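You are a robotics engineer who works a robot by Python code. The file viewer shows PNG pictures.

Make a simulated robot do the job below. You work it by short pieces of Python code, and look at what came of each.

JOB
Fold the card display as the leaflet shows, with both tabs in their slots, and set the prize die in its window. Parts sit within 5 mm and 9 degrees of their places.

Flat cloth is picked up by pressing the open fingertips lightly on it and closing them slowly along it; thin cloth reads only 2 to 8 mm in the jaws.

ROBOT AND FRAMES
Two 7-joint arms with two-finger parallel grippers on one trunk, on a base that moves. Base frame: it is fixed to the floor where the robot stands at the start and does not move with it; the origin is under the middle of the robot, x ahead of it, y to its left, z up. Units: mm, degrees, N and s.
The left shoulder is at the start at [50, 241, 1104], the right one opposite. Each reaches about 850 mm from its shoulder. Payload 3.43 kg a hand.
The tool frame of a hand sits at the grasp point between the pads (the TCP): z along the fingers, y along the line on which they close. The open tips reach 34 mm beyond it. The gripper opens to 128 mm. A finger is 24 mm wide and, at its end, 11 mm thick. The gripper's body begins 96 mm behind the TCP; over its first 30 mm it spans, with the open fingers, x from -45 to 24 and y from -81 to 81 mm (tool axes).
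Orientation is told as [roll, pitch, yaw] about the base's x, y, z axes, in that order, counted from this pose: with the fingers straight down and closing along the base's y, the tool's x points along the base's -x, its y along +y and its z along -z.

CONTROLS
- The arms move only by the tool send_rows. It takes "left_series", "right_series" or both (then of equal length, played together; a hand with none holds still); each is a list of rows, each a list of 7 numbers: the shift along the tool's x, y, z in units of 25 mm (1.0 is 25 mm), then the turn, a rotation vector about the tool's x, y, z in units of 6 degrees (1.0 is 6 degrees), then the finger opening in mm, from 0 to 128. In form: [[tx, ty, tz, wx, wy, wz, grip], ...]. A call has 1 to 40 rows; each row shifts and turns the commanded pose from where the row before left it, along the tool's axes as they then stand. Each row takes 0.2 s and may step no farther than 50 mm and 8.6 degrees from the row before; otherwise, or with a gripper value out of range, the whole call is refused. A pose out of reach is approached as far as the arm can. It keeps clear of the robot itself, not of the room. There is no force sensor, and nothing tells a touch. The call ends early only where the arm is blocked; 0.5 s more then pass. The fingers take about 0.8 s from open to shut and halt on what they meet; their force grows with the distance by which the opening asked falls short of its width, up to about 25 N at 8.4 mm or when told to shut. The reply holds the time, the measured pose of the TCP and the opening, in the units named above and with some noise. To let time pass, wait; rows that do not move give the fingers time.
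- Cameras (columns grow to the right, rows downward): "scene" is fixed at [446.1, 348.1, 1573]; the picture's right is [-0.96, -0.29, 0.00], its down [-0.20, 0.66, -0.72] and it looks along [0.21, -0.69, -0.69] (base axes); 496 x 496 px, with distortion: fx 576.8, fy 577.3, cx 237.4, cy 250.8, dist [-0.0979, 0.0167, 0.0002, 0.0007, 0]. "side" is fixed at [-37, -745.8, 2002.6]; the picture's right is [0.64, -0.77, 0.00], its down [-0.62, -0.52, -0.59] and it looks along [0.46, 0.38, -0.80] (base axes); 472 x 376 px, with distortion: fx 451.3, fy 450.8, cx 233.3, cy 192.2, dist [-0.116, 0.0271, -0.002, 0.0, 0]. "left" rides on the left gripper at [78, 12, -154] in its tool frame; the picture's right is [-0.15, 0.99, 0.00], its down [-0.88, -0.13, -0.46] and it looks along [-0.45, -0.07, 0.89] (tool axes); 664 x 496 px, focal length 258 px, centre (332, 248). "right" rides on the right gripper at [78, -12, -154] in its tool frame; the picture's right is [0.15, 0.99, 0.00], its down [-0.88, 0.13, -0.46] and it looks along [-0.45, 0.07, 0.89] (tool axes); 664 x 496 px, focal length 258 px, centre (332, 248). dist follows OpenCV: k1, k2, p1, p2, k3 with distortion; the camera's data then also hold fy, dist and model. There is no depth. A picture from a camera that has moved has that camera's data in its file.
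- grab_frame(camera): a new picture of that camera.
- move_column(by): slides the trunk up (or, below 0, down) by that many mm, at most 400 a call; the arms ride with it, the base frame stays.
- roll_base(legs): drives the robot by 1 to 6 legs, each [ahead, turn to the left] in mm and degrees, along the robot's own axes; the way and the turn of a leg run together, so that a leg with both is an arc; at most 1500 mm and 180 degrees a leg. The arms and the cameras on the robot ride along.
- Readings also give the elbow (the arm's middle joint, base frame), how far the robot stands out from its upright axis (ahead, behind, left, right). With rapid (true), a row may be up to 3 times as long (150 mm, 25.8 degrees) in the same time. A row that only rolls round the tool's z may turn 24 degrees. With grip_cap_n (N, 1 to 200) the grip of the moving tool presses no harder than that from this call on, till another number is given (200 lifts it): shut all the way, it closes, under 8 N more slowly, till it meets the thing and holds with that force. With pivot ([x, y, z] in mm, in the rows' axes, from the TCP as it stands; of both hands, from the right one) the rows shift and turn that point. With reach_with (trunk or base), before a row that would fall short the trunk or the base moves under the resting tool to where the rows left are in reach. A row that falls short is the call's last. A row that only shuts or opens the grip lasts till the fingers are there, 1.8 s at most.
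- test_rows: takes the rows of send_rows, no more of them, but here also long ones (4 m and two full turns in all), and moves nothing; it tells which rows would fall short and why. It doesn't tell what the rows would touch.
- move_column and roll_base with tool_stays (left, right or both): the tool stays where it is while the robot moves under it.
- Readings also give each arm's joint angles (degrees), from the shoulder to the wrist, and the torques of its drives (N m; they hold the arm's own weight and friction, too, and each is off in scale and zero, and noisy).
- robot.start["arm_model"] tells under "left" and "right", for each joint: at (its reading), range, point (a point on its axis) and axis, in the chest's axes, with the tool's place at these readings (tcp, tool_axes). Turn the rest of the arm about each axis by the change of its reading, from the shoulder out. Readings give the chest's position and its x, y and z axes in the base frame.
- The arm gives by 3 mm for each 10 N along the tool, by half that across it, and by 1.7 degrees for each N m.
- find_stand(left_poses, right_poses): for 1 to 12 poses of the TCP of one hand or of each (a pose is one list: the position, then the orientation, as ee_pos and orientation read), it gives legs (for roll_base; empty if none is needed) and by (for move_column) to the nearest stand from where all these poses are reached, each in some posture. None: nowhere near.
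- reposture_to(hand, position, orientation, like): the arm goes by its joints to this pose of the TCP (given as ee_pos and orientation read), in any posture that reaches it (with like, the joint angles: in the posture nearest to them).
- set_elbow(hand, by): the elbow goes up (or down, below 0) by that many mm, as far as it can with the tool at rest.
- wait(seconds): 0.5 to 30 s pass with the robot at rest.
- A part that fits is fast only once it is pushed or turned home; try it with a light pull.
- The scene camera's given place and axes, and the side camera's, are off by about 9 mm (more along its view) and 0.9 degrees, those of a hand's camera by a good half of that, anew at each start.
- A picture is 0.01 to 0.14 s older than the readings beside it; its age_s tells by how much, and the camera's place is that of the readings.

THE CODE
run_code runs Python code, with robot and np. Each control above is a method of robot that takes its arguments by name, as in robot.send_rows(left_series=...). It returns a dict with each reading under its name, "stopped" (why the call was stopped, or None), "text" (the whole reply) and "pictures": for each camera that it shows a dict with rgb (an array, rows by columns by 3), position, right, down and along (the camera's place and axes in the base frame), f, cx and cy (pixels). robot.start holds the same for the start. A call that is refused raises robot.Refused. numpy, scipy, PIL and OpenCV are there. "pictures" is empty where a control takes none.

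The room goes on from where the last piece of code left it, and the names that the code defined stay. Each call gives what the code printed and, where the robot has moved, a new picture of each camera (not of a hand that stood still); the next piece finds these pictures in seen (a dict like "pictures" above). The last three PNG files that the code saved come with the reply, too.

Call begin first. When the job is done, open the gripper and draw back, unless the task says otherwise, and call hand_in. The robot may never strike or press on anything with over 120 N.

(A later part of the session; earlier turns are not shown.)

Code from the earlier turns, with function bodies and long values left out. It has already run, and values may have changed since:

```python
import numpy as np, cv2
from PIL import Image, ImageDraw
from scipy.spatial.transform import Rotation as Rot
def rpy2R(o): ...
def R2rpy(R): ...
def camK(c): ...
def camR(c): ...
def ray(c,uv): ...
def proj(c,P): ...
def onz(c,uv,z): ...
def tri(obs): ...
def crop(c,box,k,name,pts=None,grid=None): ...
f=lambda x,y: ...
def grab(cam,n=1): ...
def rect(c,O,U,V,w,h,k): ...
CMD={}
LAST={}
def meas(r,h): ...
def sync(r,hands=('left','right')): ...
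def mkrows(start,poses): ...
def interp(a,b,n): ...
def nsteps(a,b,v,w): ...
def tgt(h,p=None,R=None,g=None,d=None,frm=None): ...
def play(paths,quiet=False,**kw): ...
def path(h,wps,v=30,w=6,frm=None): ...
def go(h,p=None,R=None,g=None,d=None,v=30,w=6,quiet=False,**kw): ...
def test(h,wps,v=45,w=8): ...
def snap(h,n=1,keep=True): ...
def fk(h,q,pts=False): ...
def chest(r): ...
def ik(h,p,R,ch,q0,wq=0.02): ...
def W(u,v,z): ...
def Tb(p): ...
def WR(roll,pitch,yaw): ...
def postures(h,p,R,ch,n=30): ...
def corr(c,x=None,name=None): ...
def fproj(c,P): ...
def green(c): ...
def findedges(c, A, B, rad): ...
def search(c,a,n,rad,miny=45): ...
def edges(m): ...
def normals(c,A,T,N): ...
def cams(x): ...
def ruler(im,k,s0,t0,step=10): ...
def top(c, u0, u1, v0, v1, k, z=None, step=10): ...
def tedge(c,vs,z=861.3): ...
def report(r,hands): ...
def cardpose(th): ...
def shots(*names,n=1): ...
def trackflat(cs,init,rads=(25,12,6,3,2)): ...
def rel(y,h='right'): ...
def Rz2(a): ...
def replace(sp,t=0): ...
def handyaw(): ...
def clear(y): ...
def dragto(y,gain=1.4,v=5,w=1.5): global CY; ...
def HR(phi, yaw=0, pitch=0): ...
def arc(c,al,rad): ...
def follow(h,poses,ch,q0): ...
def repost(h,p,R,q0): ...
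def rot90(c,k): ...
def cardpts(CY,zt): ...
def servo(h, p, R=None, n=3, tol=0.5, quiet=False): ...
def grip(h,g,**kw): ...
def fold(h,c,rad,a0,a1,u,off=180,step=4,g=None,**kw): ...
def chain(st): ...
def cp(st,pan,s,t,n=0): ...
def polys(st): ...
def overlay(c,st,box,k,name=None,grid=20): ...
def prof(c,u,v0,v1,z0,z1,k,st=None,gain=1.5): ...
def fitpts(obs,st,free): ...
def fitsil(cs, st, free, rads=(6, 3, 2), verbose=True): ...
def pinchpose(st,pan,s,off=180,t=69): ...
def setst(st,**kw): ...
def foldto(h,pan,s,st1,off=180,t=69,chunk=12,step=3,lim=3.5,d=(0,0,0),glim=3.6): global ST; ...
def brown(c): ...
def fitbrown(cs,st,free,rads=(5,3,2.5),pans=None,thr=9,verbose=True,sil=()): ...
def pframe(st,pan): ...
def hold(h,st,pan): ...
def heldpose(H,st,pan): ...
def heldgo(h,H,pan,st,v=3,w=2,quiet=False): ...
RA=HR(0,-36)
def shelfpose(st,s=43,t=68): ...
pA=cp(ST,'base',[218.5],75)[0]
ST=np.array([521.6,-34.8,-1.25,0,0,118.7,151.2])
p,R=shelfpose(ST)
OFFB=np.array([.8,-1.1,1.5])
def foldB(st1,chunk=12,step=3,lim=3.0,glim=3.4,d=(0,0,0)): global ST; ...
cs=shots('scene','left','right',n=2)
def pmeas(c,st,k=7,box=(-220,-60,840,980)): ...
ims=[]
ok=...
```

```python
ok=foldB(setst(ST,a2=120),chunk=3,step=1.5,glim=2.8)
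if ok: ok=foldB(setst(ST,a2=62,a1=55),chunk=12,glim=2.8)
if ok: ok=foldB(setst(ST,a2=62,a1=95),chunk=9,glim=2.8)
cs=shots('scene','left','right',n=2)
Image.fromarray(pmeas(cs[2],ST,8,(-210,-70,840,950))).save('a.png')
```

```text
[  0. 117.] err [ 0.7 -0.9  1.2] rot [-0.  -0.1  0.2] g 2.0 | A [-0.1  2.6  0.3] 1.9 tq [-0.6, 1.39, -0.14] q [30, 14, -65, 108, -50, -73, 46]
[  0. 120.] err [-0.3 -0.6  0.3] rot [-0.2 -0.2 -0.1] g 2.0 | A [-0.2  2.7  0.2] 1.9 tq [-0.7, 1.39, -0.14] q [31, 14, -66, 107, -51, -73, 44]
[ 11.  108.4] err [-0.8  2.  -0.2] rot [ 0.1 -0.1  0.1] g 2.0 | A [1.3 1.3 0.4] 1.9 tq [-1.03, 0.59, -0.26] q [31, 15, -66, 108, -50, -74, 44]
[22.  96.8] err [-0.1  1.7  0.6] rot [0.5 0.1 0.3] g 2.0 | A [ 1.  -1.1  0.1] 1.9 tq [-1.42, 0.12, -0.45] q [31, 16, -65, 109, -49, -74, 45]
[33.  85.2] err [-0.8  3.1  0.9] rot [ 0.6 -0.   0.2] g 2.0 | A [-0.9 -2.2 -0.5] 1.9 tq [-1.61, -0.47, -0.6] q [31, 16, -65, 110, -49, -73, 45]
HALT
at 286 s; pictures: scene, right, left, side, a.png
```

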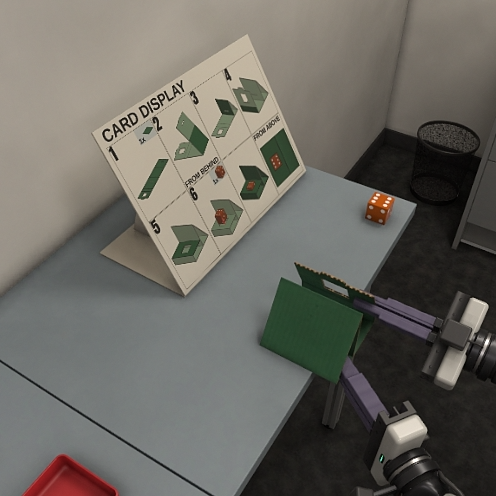

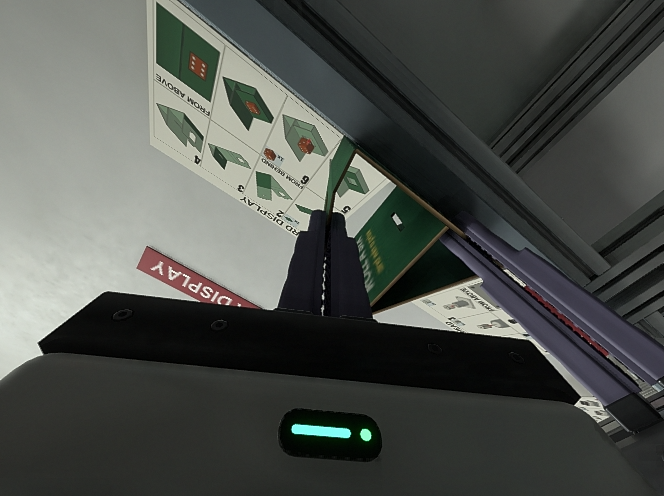

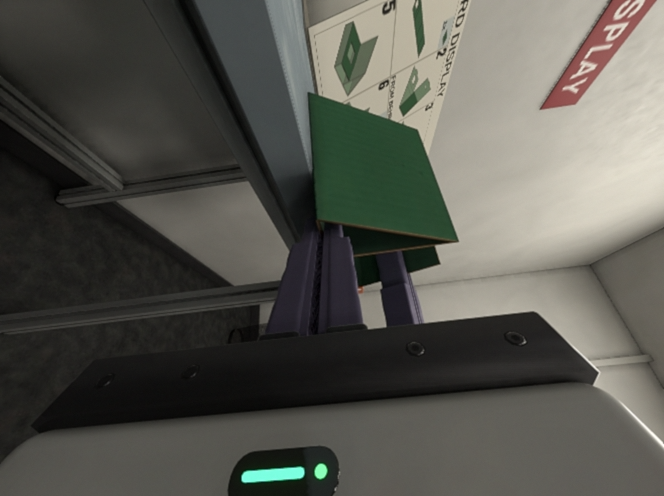

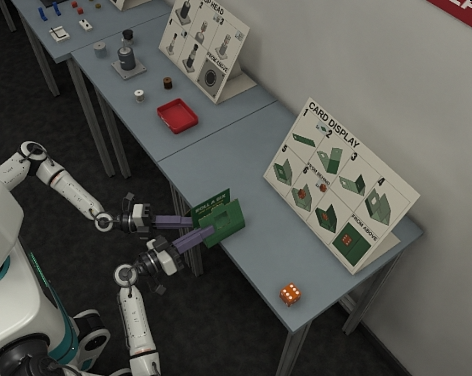

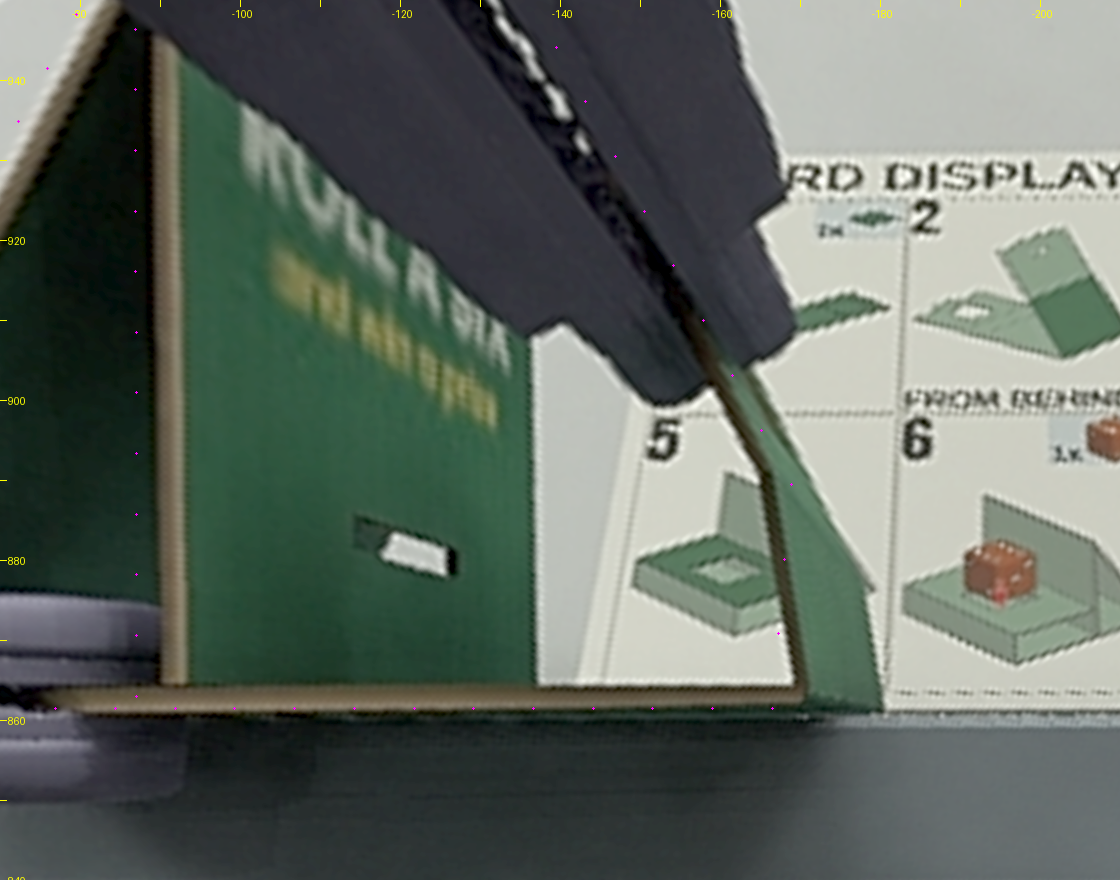

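```python
def estB(r):
    eA=Tb(meas(r,'left')[0]-pA); st=ST.copy(); st[1]=-34.9+.85*eA[1]
    p,R=meas(r,'right'); X=Tb(R[:,0]); beta=np.degrees(np.arctan2(-X[2],-X[1]))
    c1=Tb(p)[1:]+34.6*X[1:]; c2=Tb(cp(st,'base',[105.6],68)[0])[1:]
    d=c1-c2; a2=np.degrees(np.arctan2(d[1],-d[0])); st[4]=a2; st[3]=180-a2-beta
    return st,np.linalg.norm(d),beta
BT=0.
def stepB(a2,beta,it=2,dz=0,cap=14,tol=2.):
    global ST,BT
    for i in range(it):
        st,L_,b=estB(LAST['r']); want=setst(st,a2=a2,a1=180-a2-beta)
        p,R=shelfpose(want); tg=W(0,np.sin(np.radians(a2)),np.cos(np.radians(a2)))
        r=go('right',p+W(*OFFB)+BT*tg+[0,0,dz],R,v=2.5,w=3,quiet=True)
        st,L_,b=estB(r); ST=st
        er=Tb(np.degrees(Rot.from_matrix(meas(r,'right')[1]@R.T).as_rotvec()))
        print(f'want a2 {a2} b {beta:.1f} | a2 {st[4]:.1f} a1 {st[3]:.1f} b {b:.1f} L {L_:.1f} v {st[1]:.1f} BT {BT:.1f}','rot',er,'g',r['right_grip_width'],r['left_grip_width'],'tq',r['right_joint torques'][4:])
        if r['right_grip_width']>3.2 or np.abs(er).max()>2.2: print('HALT'); return False
        e=a2-st[4]
        if abs(e)<tol: break
        BT=float(np.clip(BT+.5*np.radians(e)*28,-cap,cap))
    return True
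print(estB(LAST['r']))
BT=-3
for a2,b in [(92,55),(88,48),(84,40),(80,32),(76,26)]:
    if not stepB(a2,b): break
cs=shots('scene','left','right',n=2)
Image.fromarray(pmeas(cs[2],ST,8,(-210,-70,840,950))).save('a.png')
```

```text
(array([521.6, -36.8,  -1.2,  19.1,  98.5, 118.7, 151.2]), np.float64(28.953136790842635), np.float64(62.403582965512946))
want a2 92 b 55.0 | a2 93.7 a1 30.3 b 56.0 L 27.8 v -37.1 BT -3.0 rot [1.  0.1 0.1] g 2.0 1.9 tq [-1.54, -0.72, -0.62]
want a2 88 b 48.0 | a2 92.8 a1 38.2 b 49.0 L 28.6 v -37.2 BT -3.0 rot [1.  0.1 0.2] g 2.0 1.9 tq [-1.44, -0.82, -0.58]
want a2 88 b 48.0 | a2 89.1 a1 41.9 b 49.0 L 28.9 v -37.2 BT -4.2 rot [1.  0.2 0.2] g 2.0 1.9 tq [-1.34, -0.74, -0.69]
want a2 84 b 40.0 | a2 81.5 a1 57.7 b 40.8 L 27.7 v -37.3 BT -4.2 rot [ 0.8 -0.   0.1] g 2.0 1.9 tq [-1.34, -0.92, -0.61]
want a2 84 b 40.0 | a2 81.2 a1 58.0 b 40.8 L 27.7 v -37.3 BT -3.6 rot [ 0.8 -0.   0.1] g 2.0 1.9 tq [-1.26, -0.8, -0.55]
want a2 80 b 32.0 | a2 80.7 a1 66.3 b 32.9 L 28.1 v -37.3 BT -2.9 rot [ 0.9 -0.1  0.1] g 2.0 1.9 tq [-1.33, -0.86, -0.58]
want a2 76 b 26.0 | a2 72.8 a1 80.3 b 26.9 L 28.3 v -37.3 BT -2.9 rot [ 0.9 -0.   0. ] g 2.0 1.9 tq [-1.3, -0.97, -0.55]
want a2 76 b 26.0 | a2 72.1 a1 81.2 b 26.7 L 28.4 v -37.3 BT -2.1 rot [ 0.7 -0.  -0.1] g 2.0 1.9 tq [-1.2, -0.57, -0.51]
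at 292 s; pictures: scene, right, side, a.png
```

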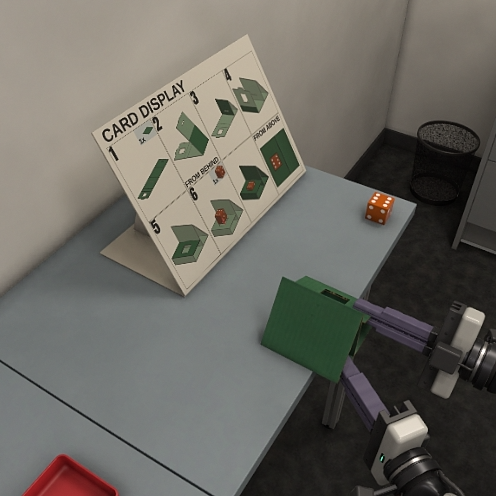

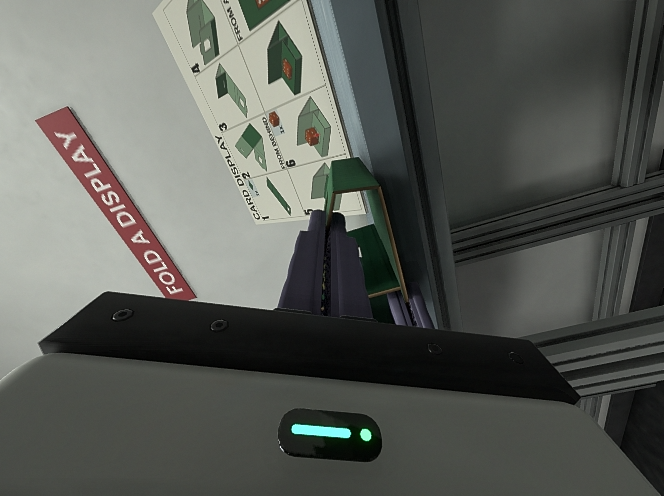

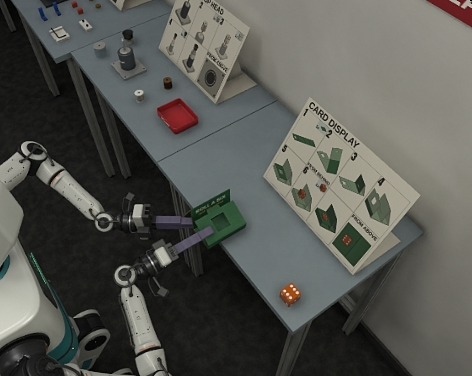

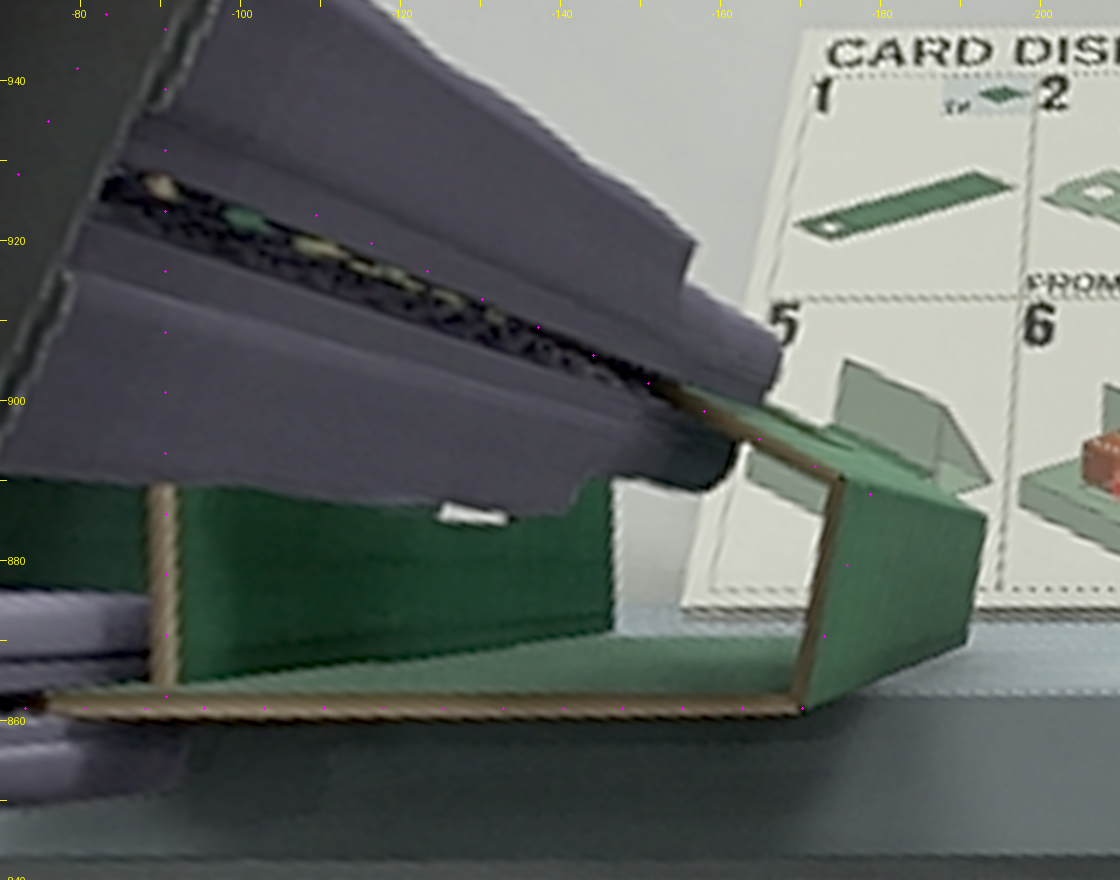

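```python
def brown(c):
    im=c['rgb'].astype(float); return np.clip(im[...,0]-im[...,2]-4,0,None)*(im[...,0]>im[...,1]+1)
def seeB(st,n=2,show=None,c=None):
    c=c or shots('right',n=n)[0]; st=np.r_[st[:7],st[7] if len(st)>7 else 0]
    st=fitbrown([c],st,[1,3,4,7],rads=(5,3,2),pans=('shelf','front','base','face'),thr=8)
    p,R=meas(LAST['r'],'right'); X=Tb(R[:,0]); bh=np.degrees(np.arctan2(-X[2],-X[1]))
    c1=cp(st,'shelf',[77.6],68)[0]; tip=Tb(cp(st,'shelf',[-11.2],0)[0]); f=Tb(cp(st,'face',[426.2],0,-1.5)[0])
    print('  beta img %.1f hand %.1f; pinch at %.1f, n %.1f; tip to slot mouth dv %.1f dz %.1f'%(180-st[3]-st[4],bh,(c1-p)@R[:,0],(c1-p)@R[:,1],tip[1]-f[1],tip[2]-f[2]))
    if show: Image.fromarray(pmeas(c,st,8,(-210,-70,840,950))).save(show)
    return st,c
S,c=seeB(setst(ST,a2=80,a1=73),c=cs[2],show='a.png')
r=go('right',grip_cap_n=200); r=robot.wait(seconds=.5);LAST['r']=r; report(r,['right'])
S,c=seeB(S,show='b.png')
```

```text
brown [521.6, -36.1, -1.25, 70.68, 78.3, 118.7, 151.2, 0.14] {'shelf': 6, 'front': 9, 'base': 30, 'face': 8} med 0.09
  beta img 31.0 hand 26.7; pinch at 30.6, n 1.5; tip to slot mouth dv -7.6 dz 45.4
right T [ 450.5 -147.9  904. ] grip 2.0 err [-1.5  1.1 -0.8] rot [ 0.7 -0.  -0.1] q [36, 18, -73, 107, -48, -78, 17]
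right T [ 450.6 -147.8  904. ] grip 2.0 err [-1.4  1.2 -0.8] rot [ 0.7 -0.  -0.1] q [36, 18, -73, 107, -48, -78, 17]
brown [521.6, -36.13, -1.25, 70.8, 78.61, 118.7, 151.2, 0.2] {'shelf': 6, 'front': 8, 'base': 30, 'face': 8} med 0.12
  beta img 30.6 hand 26.7; pinch at 30.6, n 1.2; tip to slot mouth dv -7.1 dz 44.8
at 293 s; pictures: scene, side, a.png, b.png
```

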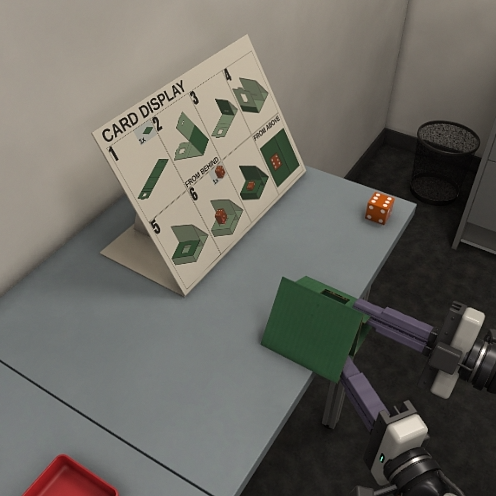

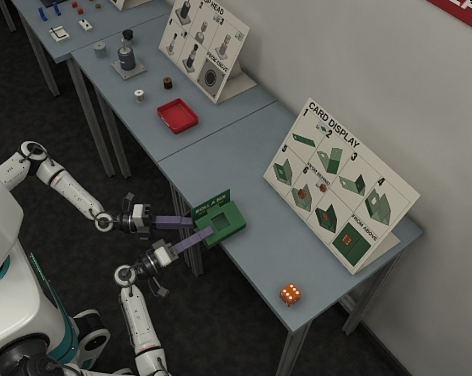

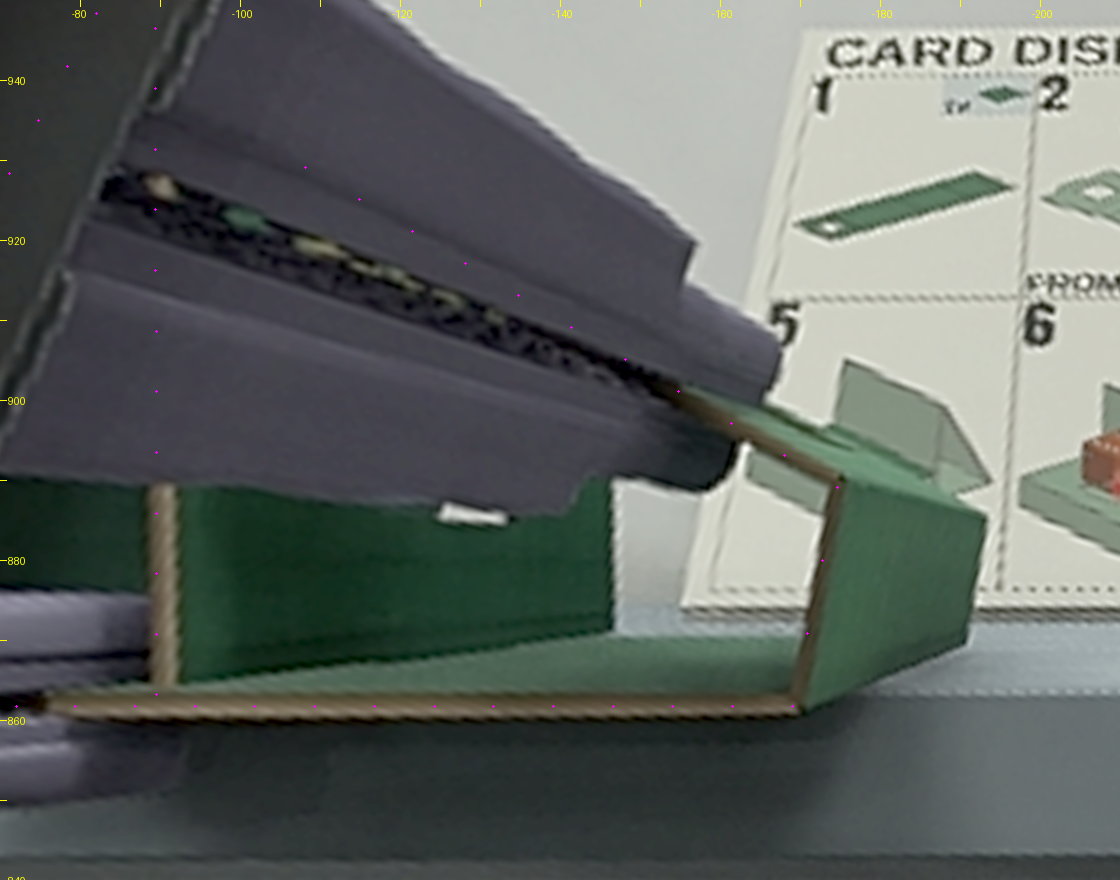

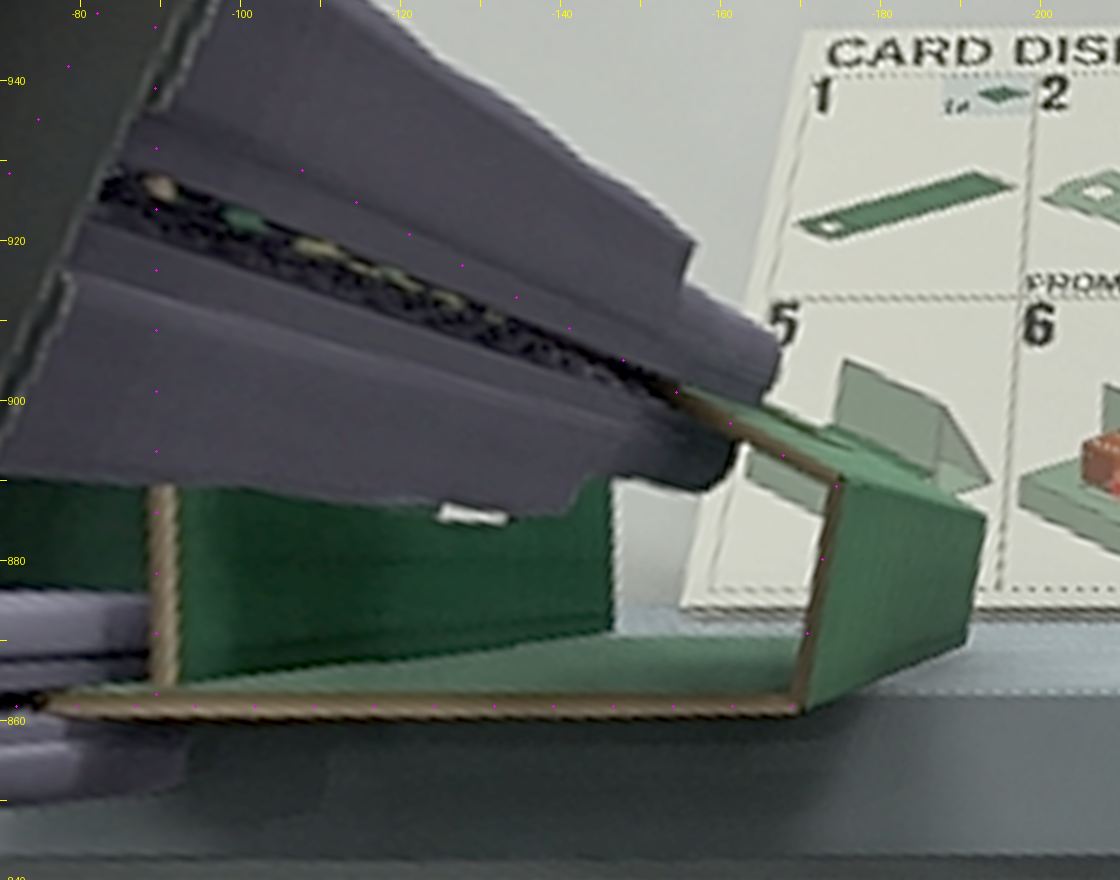

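```python
PD=30.6
def relB(da2,dbeta,v=2.5):
    # relative move of the command: the front turns by da2 about c2, the shelf's slope changes by dbeta
    global S
    s1=setst(S,a2=S[4]+da2,a1=S[3]-da2-dbeta)
    p0,R0_=shelfpose(S,77.6-PD);p1,R1=shelfpose(s1,77.6-PD)
    r=go('right',CMD['right'][0]+p1-p0,R1@R0_.T@CMD['right'][1],v=v,w=2.5,quiet=True)
    er=Tb(np.degrees(Rot.from_matrix(meas(r,'right')[1]@CMD['right'][1].T).as_rotvec()))
    print('B',Tb(meas(r,'right')[0]),'err',Tb(meas(r,'right')[0]-CMD['right'][0])+OFFB,'rot',er,'g',r['right_grip_width'],r['left_grip_width'],'A',Tb(meas(r,'left')[0]-pA),'tq',r['right_joint torques'][4:])
    S=s1
    return r['right_grip_width']<3.2 and np.abs(er).max()<2.2
def upd(**kw):
    global S,PD
    S,c=seeB(S,**kw); p,R=meas(LAST['r'],'right'); PD=float((cp(S,'shelf',[77.6],68)[0]-p)@R[:,0]); return c
for a2,db in [(71,-6),(65,-5),(61,-4)]:
    ok=relB(float(np.clip(a2-S[4],-9,3)),db); upd()
    if not ok: print('HALT');break
c=upd(show='a.png'); cl=shots('left',n=2)[0]
overlay(cl,S,(300,200,470,330),7,'b.png');
```

```text
B [ 450.  -147.   900.4] err [-1.2  3.   0.9] rot [ 0.7 -0.1 -0.1] g 2.0 1.9 A [-0.2 -2.7 -0.2] tq [-1.11, -0.85, -0.51]
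brown [521.6, -36.46, -1.25, 80.65, 73.99, 118.7, 151.2, -0.11] {'shelf': 6, 'front': 8, 'base': 30, 'face': 6} med 0.12
  beta img 25.4 hand 20.7; pinch at 32.4, n 0.7; tip to slot mouth dv -5.5 dz 37.2
B [ 449.7 -149.7  896.8] err [-1.5  3.3  1.4] rot [ 0.4 -0.   0.1] g 2.0 1.9 A [-0.1 -3.  -0.1] tq [-1.29, -1.2, -0.45]
brown [521.6, -36.96, -1.25, 94.03, 66.98, 118.7, 151.2, 0.07] {'shelf': 6, 'front': 9, 'base': 31, 'face': 2} med 0.1
  beta img 19.0 hand 15.4; pinch at 32.5, n 0.9; tip to slot mouth dv -5.0 dz 26.9
B [ 449.2 -152.2  893.9] err [-1.9  2.8  2. ] rot [ 0.6 -0.   0. ] g 2.0 1.9 A [-0.8 -4.1 -1.6] tq [-0.92, -1.02, -0.47]
brown [521.6, -38.42, -1.25, 101.55, 64.34, 118.7, 151.2, -0.52] {'shelf': 6, 'front': 8, 'base': 29, 'face': 0} med 0.14
  beta img 14.1 hand 11.6; pinch at 32.1, n 1.2; tip to slot mouth dv -4.0 dz 19.1
brown [521.6, -38.33, -1.25, 101.01, 64.41, 118.7, 151.2, -0.53] {'shelf': 6, 'front': 8, 'base': 29, 'face': 0} med 0.17
  beta img 14.6 hand 11.6; pinch at 32.0, n 1.3; tip to slot mouth dv -4.2 dz 19.8
at 296 s; pictures: scene, right, side, a.png, b.png
```

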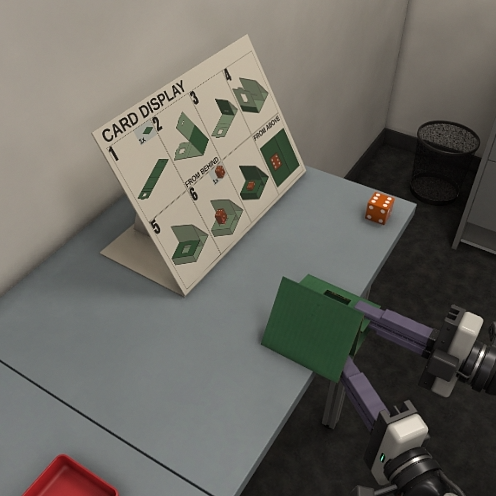

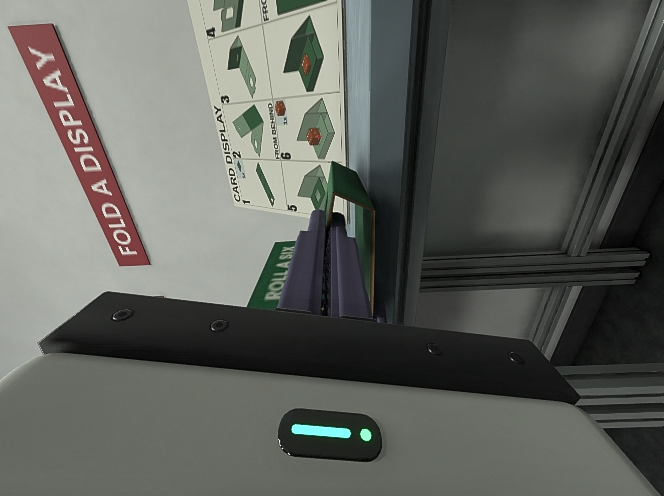

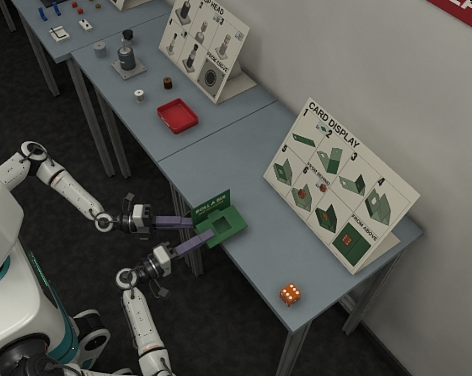

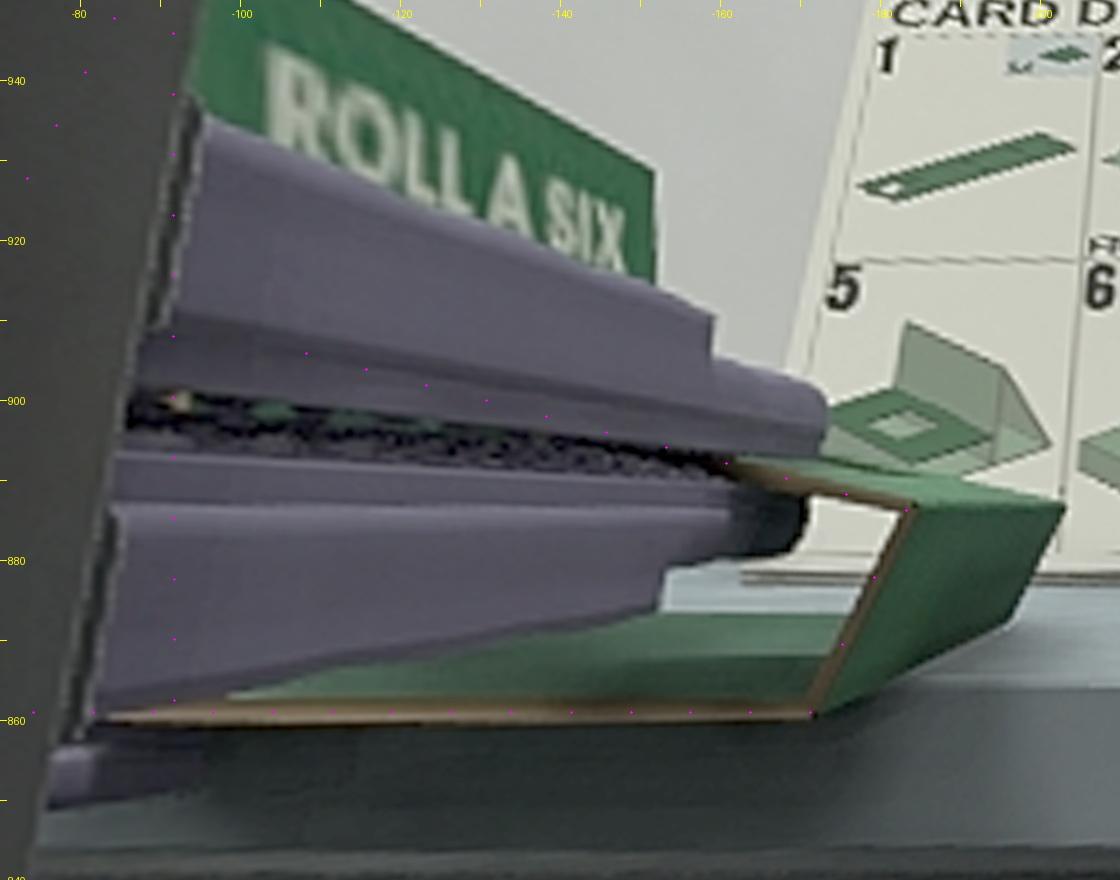

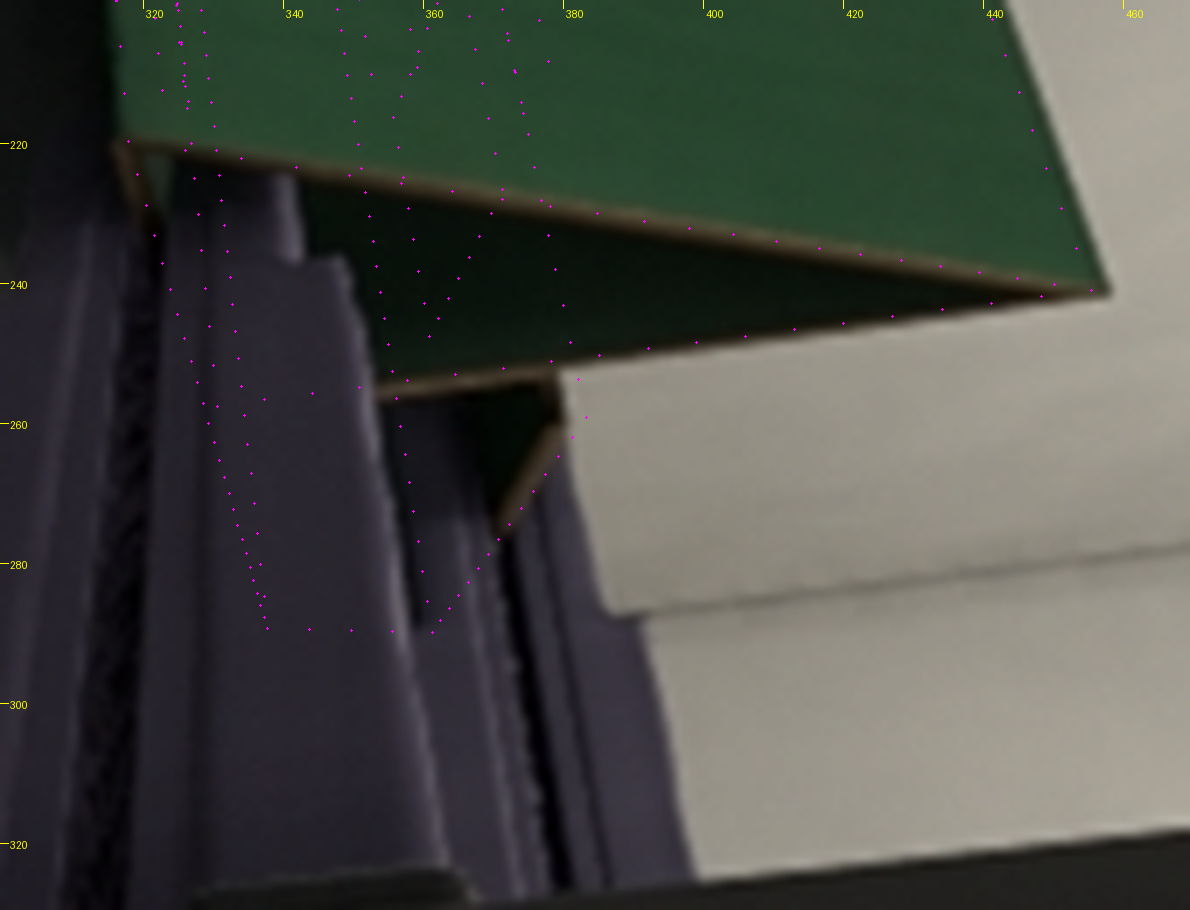

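```python
def handbeta():
    X=Tb(meas(LAST['r'],'right')[1][:,0]); return np.degrees(np.arctan2(-X[2],-X[1]))
def upd(**kw):
    global S,PD
    S,c=seeB(S,**kw); S[3]=180-S[4]-handbeta()
    p,R=meas(LAST['r'],'right'); PD=float((cp(S,'shelf',[77.6],68)[0]-p)@R[:,0])
    tip=Tb(cp(S,'shelf',[-11.2],0)[0]); f=Tb(cp(S,'face',[426.2],0,-1.5)[0]); print('  => a2 %.1f beta %.1f tip dv %.1f dz %.1f'%(S[4],handbeta(),tip[1]-f[1],tip[2]-f[2])); return c
upd()
for a2,b in [(62,8),(62,5.5),(62,3.5)]:
    ok=relB(float(np.clip(a2-S[4],-4,3)),b-handbeta()); upd()
    if not ok: print('HALT');break
c=upd(show='a.png'); cl=shots('left',n=3)[0]
SL=fitbrown([cl],S,[0,1,7],rads=(3,2),pans=('back','face'),thr=5)
overlay(cl,SL,(300,200,470,330),7,'b.png');
```

```text
brown [521.6, -38.25, -1.25, 101.76, 63.78, 118.7, 151.2, -0.53] {'shelf': 6, 'front': 8, 'base': 29, 'face': 0} med 0.14
  beta img 14.5 hand 11.6; pinch at 32.2, n 1.4; tip to slot mouth dv -4.4 dz 19.5
  => a2 63.8 beta 11.6 tip dv -3.4 dz 15.2
B [ 449.4 -151.4  890.8] err [-1.7  4.   1.3] rot [ 0.8  0.1 -0. ] g 2.0 1.9 A [-0.9 -4.2 -1.5] tq [-1.11, -1.47, -0.46]
brown [521.6, -38.04, -1.25, 107.35, 63.06, 118.7, 151.2, 0.52] {'shelf': 6, 'front': 7, 'base': 20, 'face': 0} med 0.11
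  beta img 9.6 hand 8.2; pinch at 32.4, n -0.8; tip to slot mouth dv -3.2 dz 12.0
  => a2 63.1 beta 8.2 tip dv -2.8 dz 9.8
B [ 451.1 -151.5  888.6] err [0.1 4.2 0.8] rot [0.4 0.1 0.2] g 2.0 1.9 A [-0.8 -4.3 -1.5] tq [-1.29, -1.16, -0.45]
brown [521.6, -37.32, -1.25, 111.87, 58.66, 118.7, 151.2, -0.02] {'shelf': 6, 'front': 8, 'base': 13, 'face': 7} med 0.18
  beta img 9.5 hand 5.1; pinch at 33.5, n 0.2; tip to slot mouth dv -5.0 dz 10.7
  => a2 58.7 beta 5.1 tip dv -4.1 dz 4.0
B [ 449.4 -151.5  889.1] err [-1.7  2.8  1.5] rot [ 0.3 -0.   0. ] g 2.0 1.9 A [-0.8 -4.2 -1.4] tq [-1.27, -1.06, -0.41]
brown [521.6, -36.59, -1.25, 112.16, 58.52, 118.7, 151.2, -1.22] {'shelf': 7, 'front': 6, 'base': 11, 'face': 13} med 0.17
  beta img 9.3 hand 3.4; pinch at 32.8, n 3.0; tip to slot mouth dv -5.0 dz 10.5
  => a2 58.5 beta 3.4 tip dv -4.0 dz 1.3
brown [521.6, -36.6, -1.25, 112.23, 57.88, 118.7, 151.2, -1.24] {'shelf': 7, 'front': 9, 'base': 12, 'face': 13} med 0.24
  beta img 9.9 hand 3.4; pinch at 33.1, n 3.2; tip to slot mouth dv -5.4 dz 11.2
  => a2 57.9 beta 3.4 tip dv -4.3 dz 1.2
brown [520.1, -36.22, -1.25, 118.72, 57.88, 118.7, 151.2, -0.03] {'back': 33, 'face': 1} med 0.11
at 298 s; pictures: scene, right, side, a.png, b.png
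```

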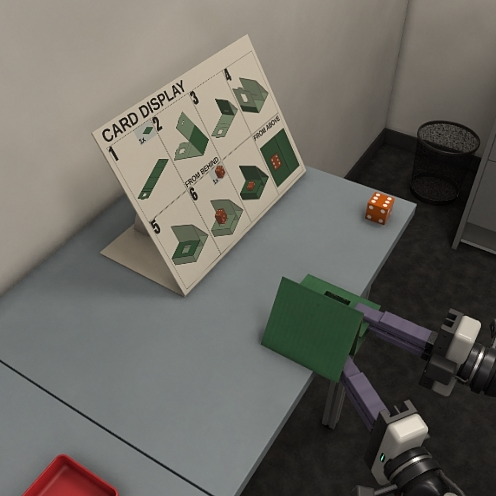

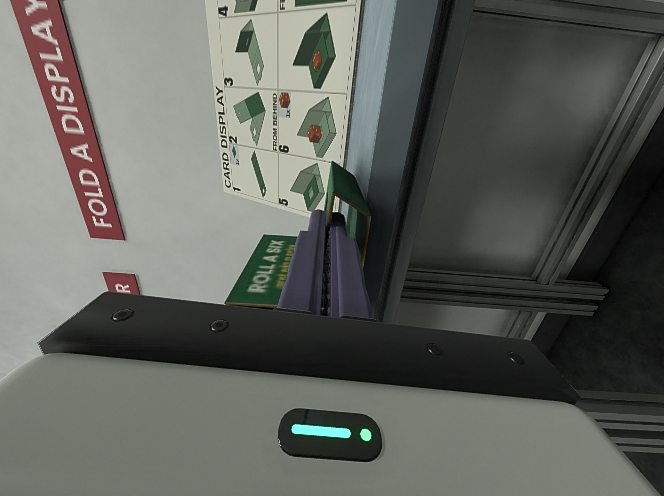

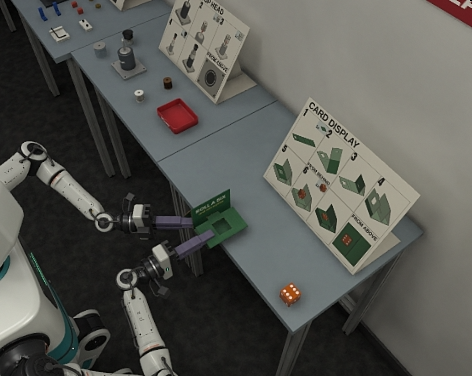

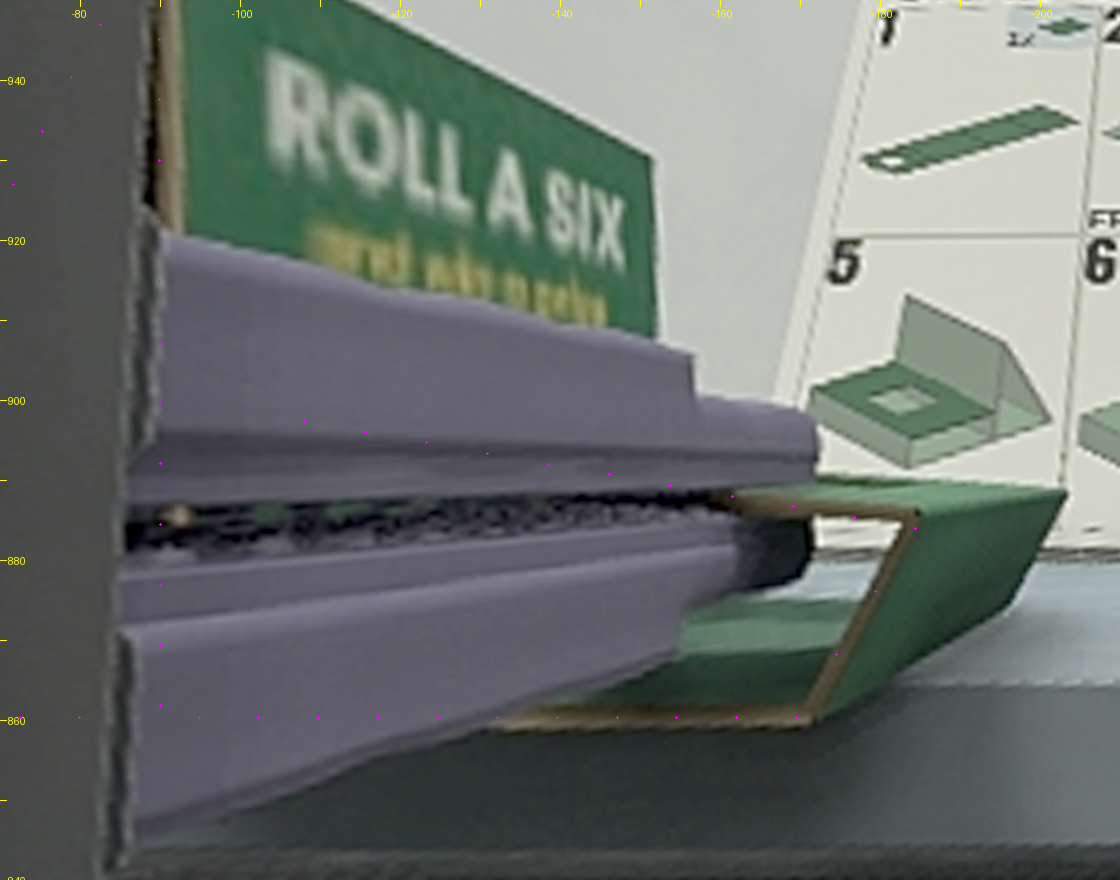

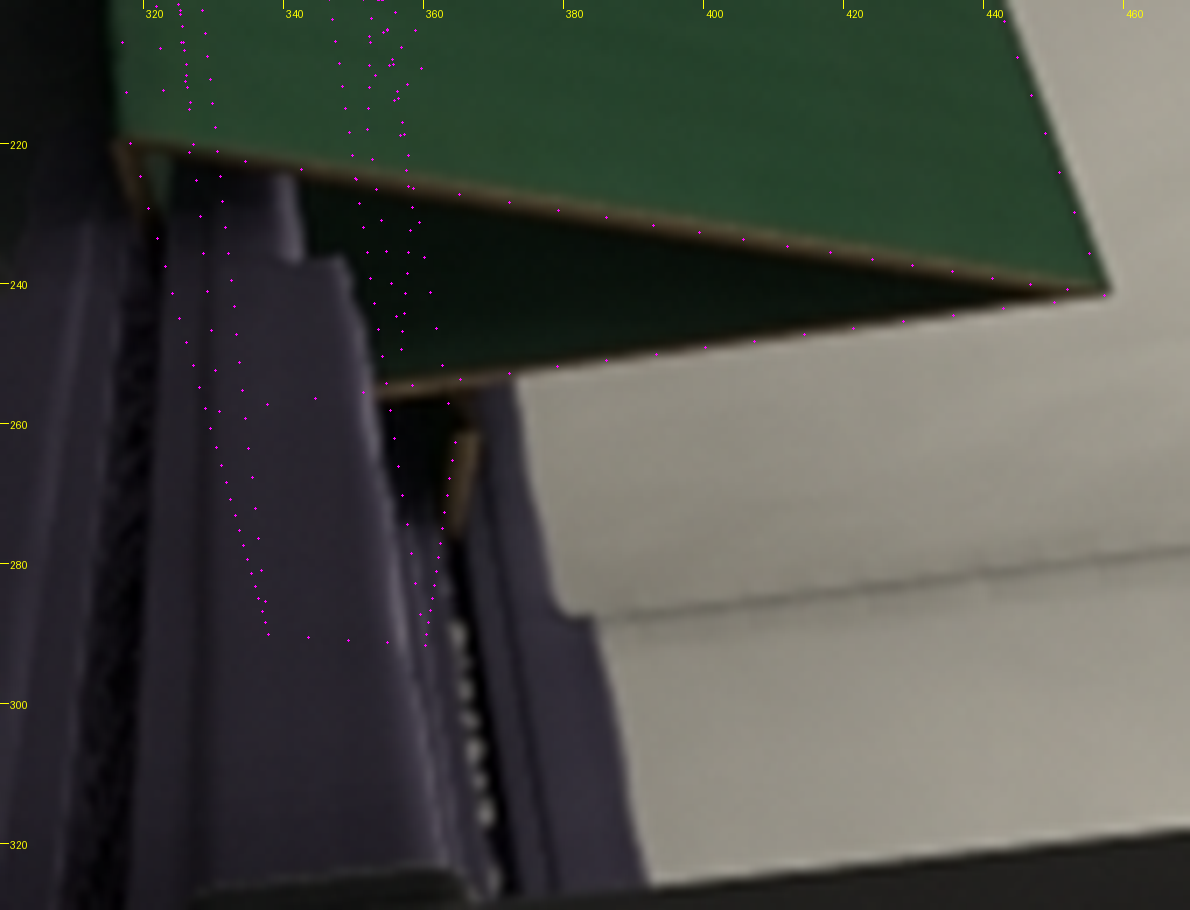

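```python
S=setst(S,a2=63.4,a1=180-63.4-handbeta(),v=-38.1); S[7]=-1.2; PD=32.6
def leftfit(cl):
    s=np.r_[S[:7],0.]
    return fitpts([(cl,'back',240,65,(316.4,219.4)),(cl,'back',354,65,(457.3,241.3))],s,[0,1,7])
def shoulder(cl,uv):
    s=leftfit(cl); o,d=ray(cl,uv); P=cp(s,'base',[170],65)[0]; n=cp(s,'base',[170],66)[0]-P
    X=o+d*((P-o)@n)/(d@n); c2=cp(s,'base',[105.6],65)[0]; print('shoulder x %.1f h %.1f'%(Tb(X-c2)[1],X[2]-c2[2])); return s
s=shoulder(cl,(366.5,261))
print(fproj(cl,cp(s,'face',[426.2],65)))
ok=relB(0,-2.0); print(handbeta())
cl=shots('left',n=3)[0]; c=shots('right',n=2)[0]
def lz(cl): 
    im=np.array(crop(cl,(340,240,390,290),16,'_t.tmp.jpg',grid=5)); return (255*(im/255.)**.6).astype(np.uint8)
Image.fromarray(lz(cl)).save('b.png'); Image.fromarray(pmeas(c,S,8,(-210,-70,840,950))).save('a.png')
```

```text
fit [519.5 -34.3  -1.2 113.2  63.4 118.7 151.2  -0.8] 0.1
shoulder x 65.0 h 30.6
[[363.  253.7]]
B [ 450.3 -151.3  886.8] err [-0.8  3.   0.4] rot [0.5 0.2 0.1] g 2.0 1.9 A [-0.8 -4.1 -1.4] tq [-1.13, -1.06, -0.47]
1.6003508009157716
at 298 s; pictures: scene, side, b.png, a.png
```

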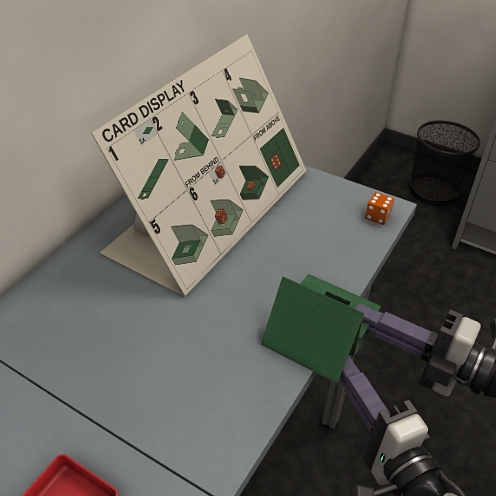

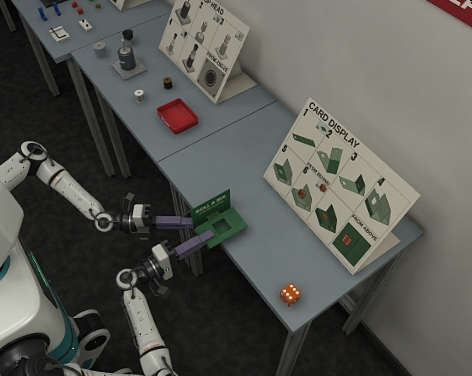

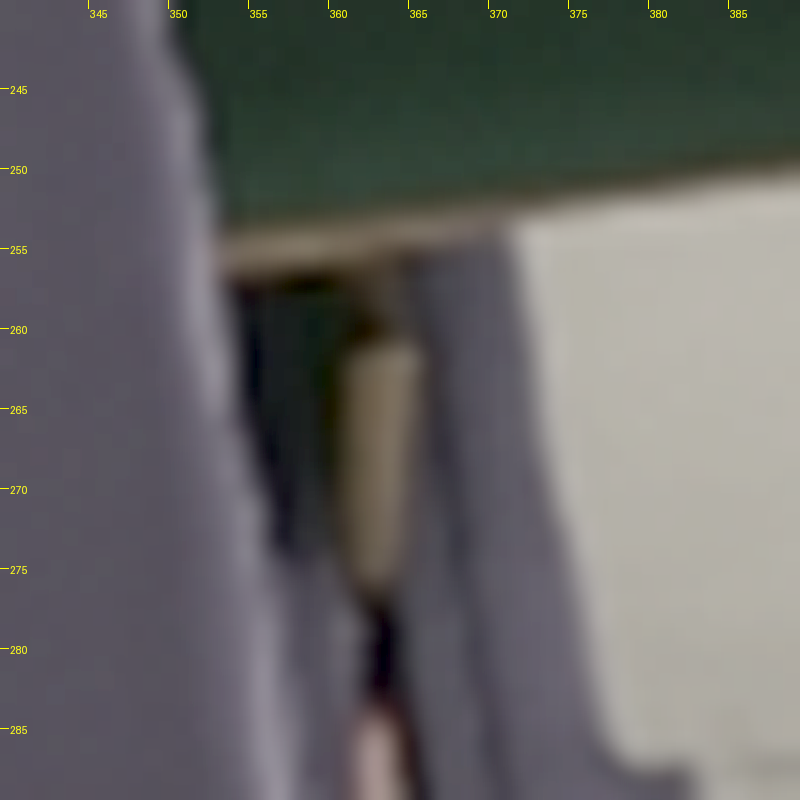

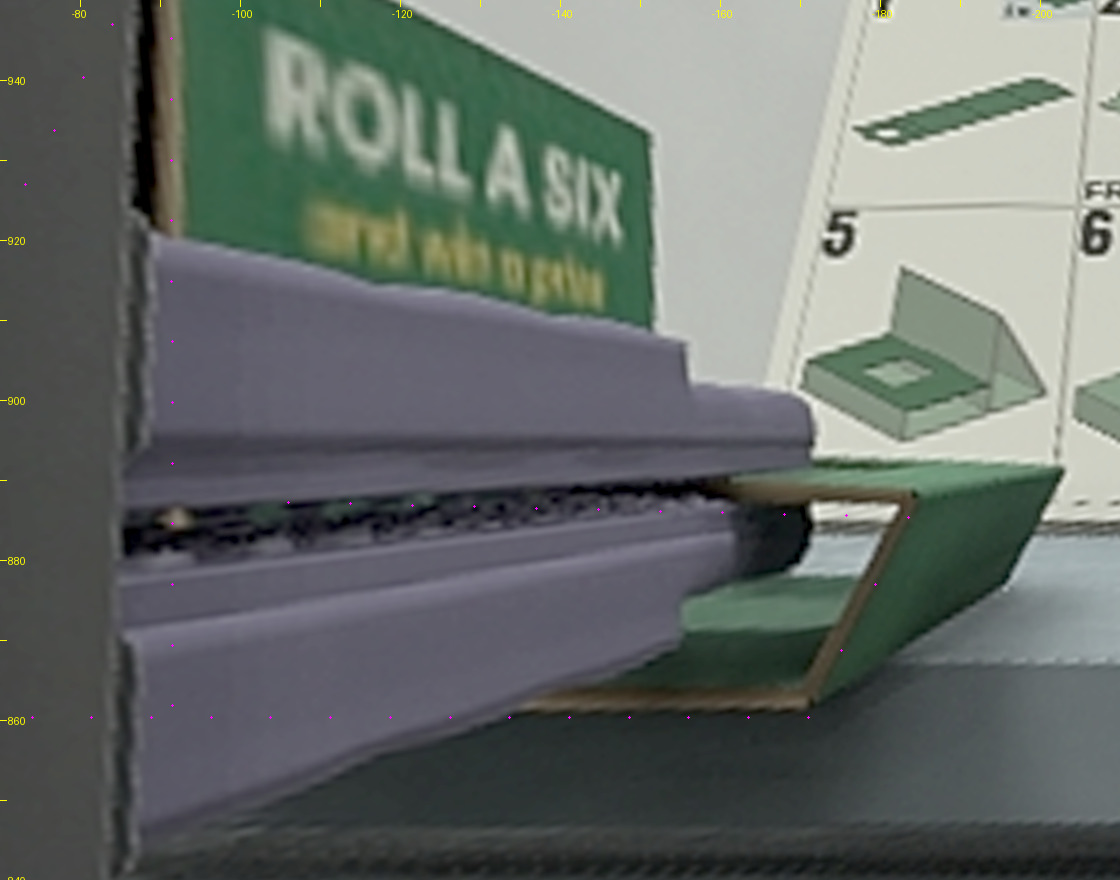

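```python
import io,contextlib
def corner(cl):
    im=cl['rgb'].astype(float); B=np.clip(im[...,0]-im[...,2]-3,0,None)[258:273,356:370]
    w=np.clip(B-.4*B.max(1,keepdims=True),0,None); xs=(w*np.arange(356,370)).sum(1)/(w.sum(1)+1e-9)
    return xs.round(1),B.max(1).round(0)
def betafor(a2): a=np.radians(a2); return np.degrees(np.arctan2(27.8-28*np.sin(a),80+28*np.cos(a)))
s=shoulder(cl,(363.5,261)); print(corner(cl))
ims=[];ps=[]
for a2 in (68,73,78):
    ok=relB(a2-S[4],betafor(a2)-betafor(S[4]),v=1.5)
    cl=shots('left',n=2)[0]; c=shots('right',n=2)[0]; print(handbeta(),corner(cl))
    ims.append(lz(cl)[:,150:650]); ps.append(pmeas(c,S,5,(-200,-100,850,910)))
    if not ok: break
Image.fromarray(np.hstack(ims)).save('b.png'); Image.fromarray(np.hstack(ps)).save('a.png')
```

```text
fit [519.5 -34.5  -1.2 115.2  63.4 118.7 151.2  -0.9] 0.0
shoulder x 65.5 h 28.1
(array([362.9, 363.1, 363.4, 363.6, 363.6, 363.5, 363.4, 363.3, 363.2,
       363.2, 363.1, 363.1, 362.9, 362.9, 363. ]), array([ 8.,  7.,  8., 13., 20., 24., 26., 26., 25., 24., 23., 23., 22.,
       21., 20.]))
B [ 450.9 -149.4  888.2] err [-0.2  2.9  1.1] rot [0.3 0.1 0.1] g 2.0 1.9 A [-0.7 -4.  -1.3] tq [-1.17, -0.76, -0.4]
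0.800175468893068 (array([362.1, 362.5, 363.1, 363. , 362.9, 362.8, 362.8, 362.7, 362.7,
       362.7, 362.6, 362.5, 362.5, 362.4, 362.4]), array([ 5.,  5.,  8., 14., 19., 23., 23., 23., 22., 20., 19., 18., 18.,
       16., 15.]))
B [ 450.2 -147.8  888.2] err [-1.   2.2  0.6] rot [ 0.5 -0.   0.2] g 2.0 1.9 A [-0.8 -2.9 -0.3] tq [-1.34, -0.51, -0.4]
0.5000761601543144 (array([361.9, 362.3, 362.6, 362.7, 362.6, 362.6, 362.5, 362.4, 362.4,
       362.4, 362.3, 362.3, 362.4, 362.5, 362.4]), array([ 7.,  7., 10., 17., 22., 25., 24., 23., 22., 21., 20., 19., 19.,
       17., 16.]))
B [ 451.3 -145.2  888.8] err [0.1 2.3 0.8] rot [ 0.2 -0.   0.1] g 2.0 1.9 A [-0.9 -2.6 -0.2] tq [-1.34, -0.59, -0.43]
-0.10001843214721816 (array([363. , 363. , 363.1, 363.1, 363. , 363.1, 363.1, 363. , 362.9,
       363.1, 363. , 363. , 363. , 363. , 363. ]), array([ 7., 12., 19., 23., 27., 27., 25., 23., 21., 23., 21., 21., 19.,
       17., 17.]))
at 300 s; pictures: scene, right, side, b.png, a.png
```

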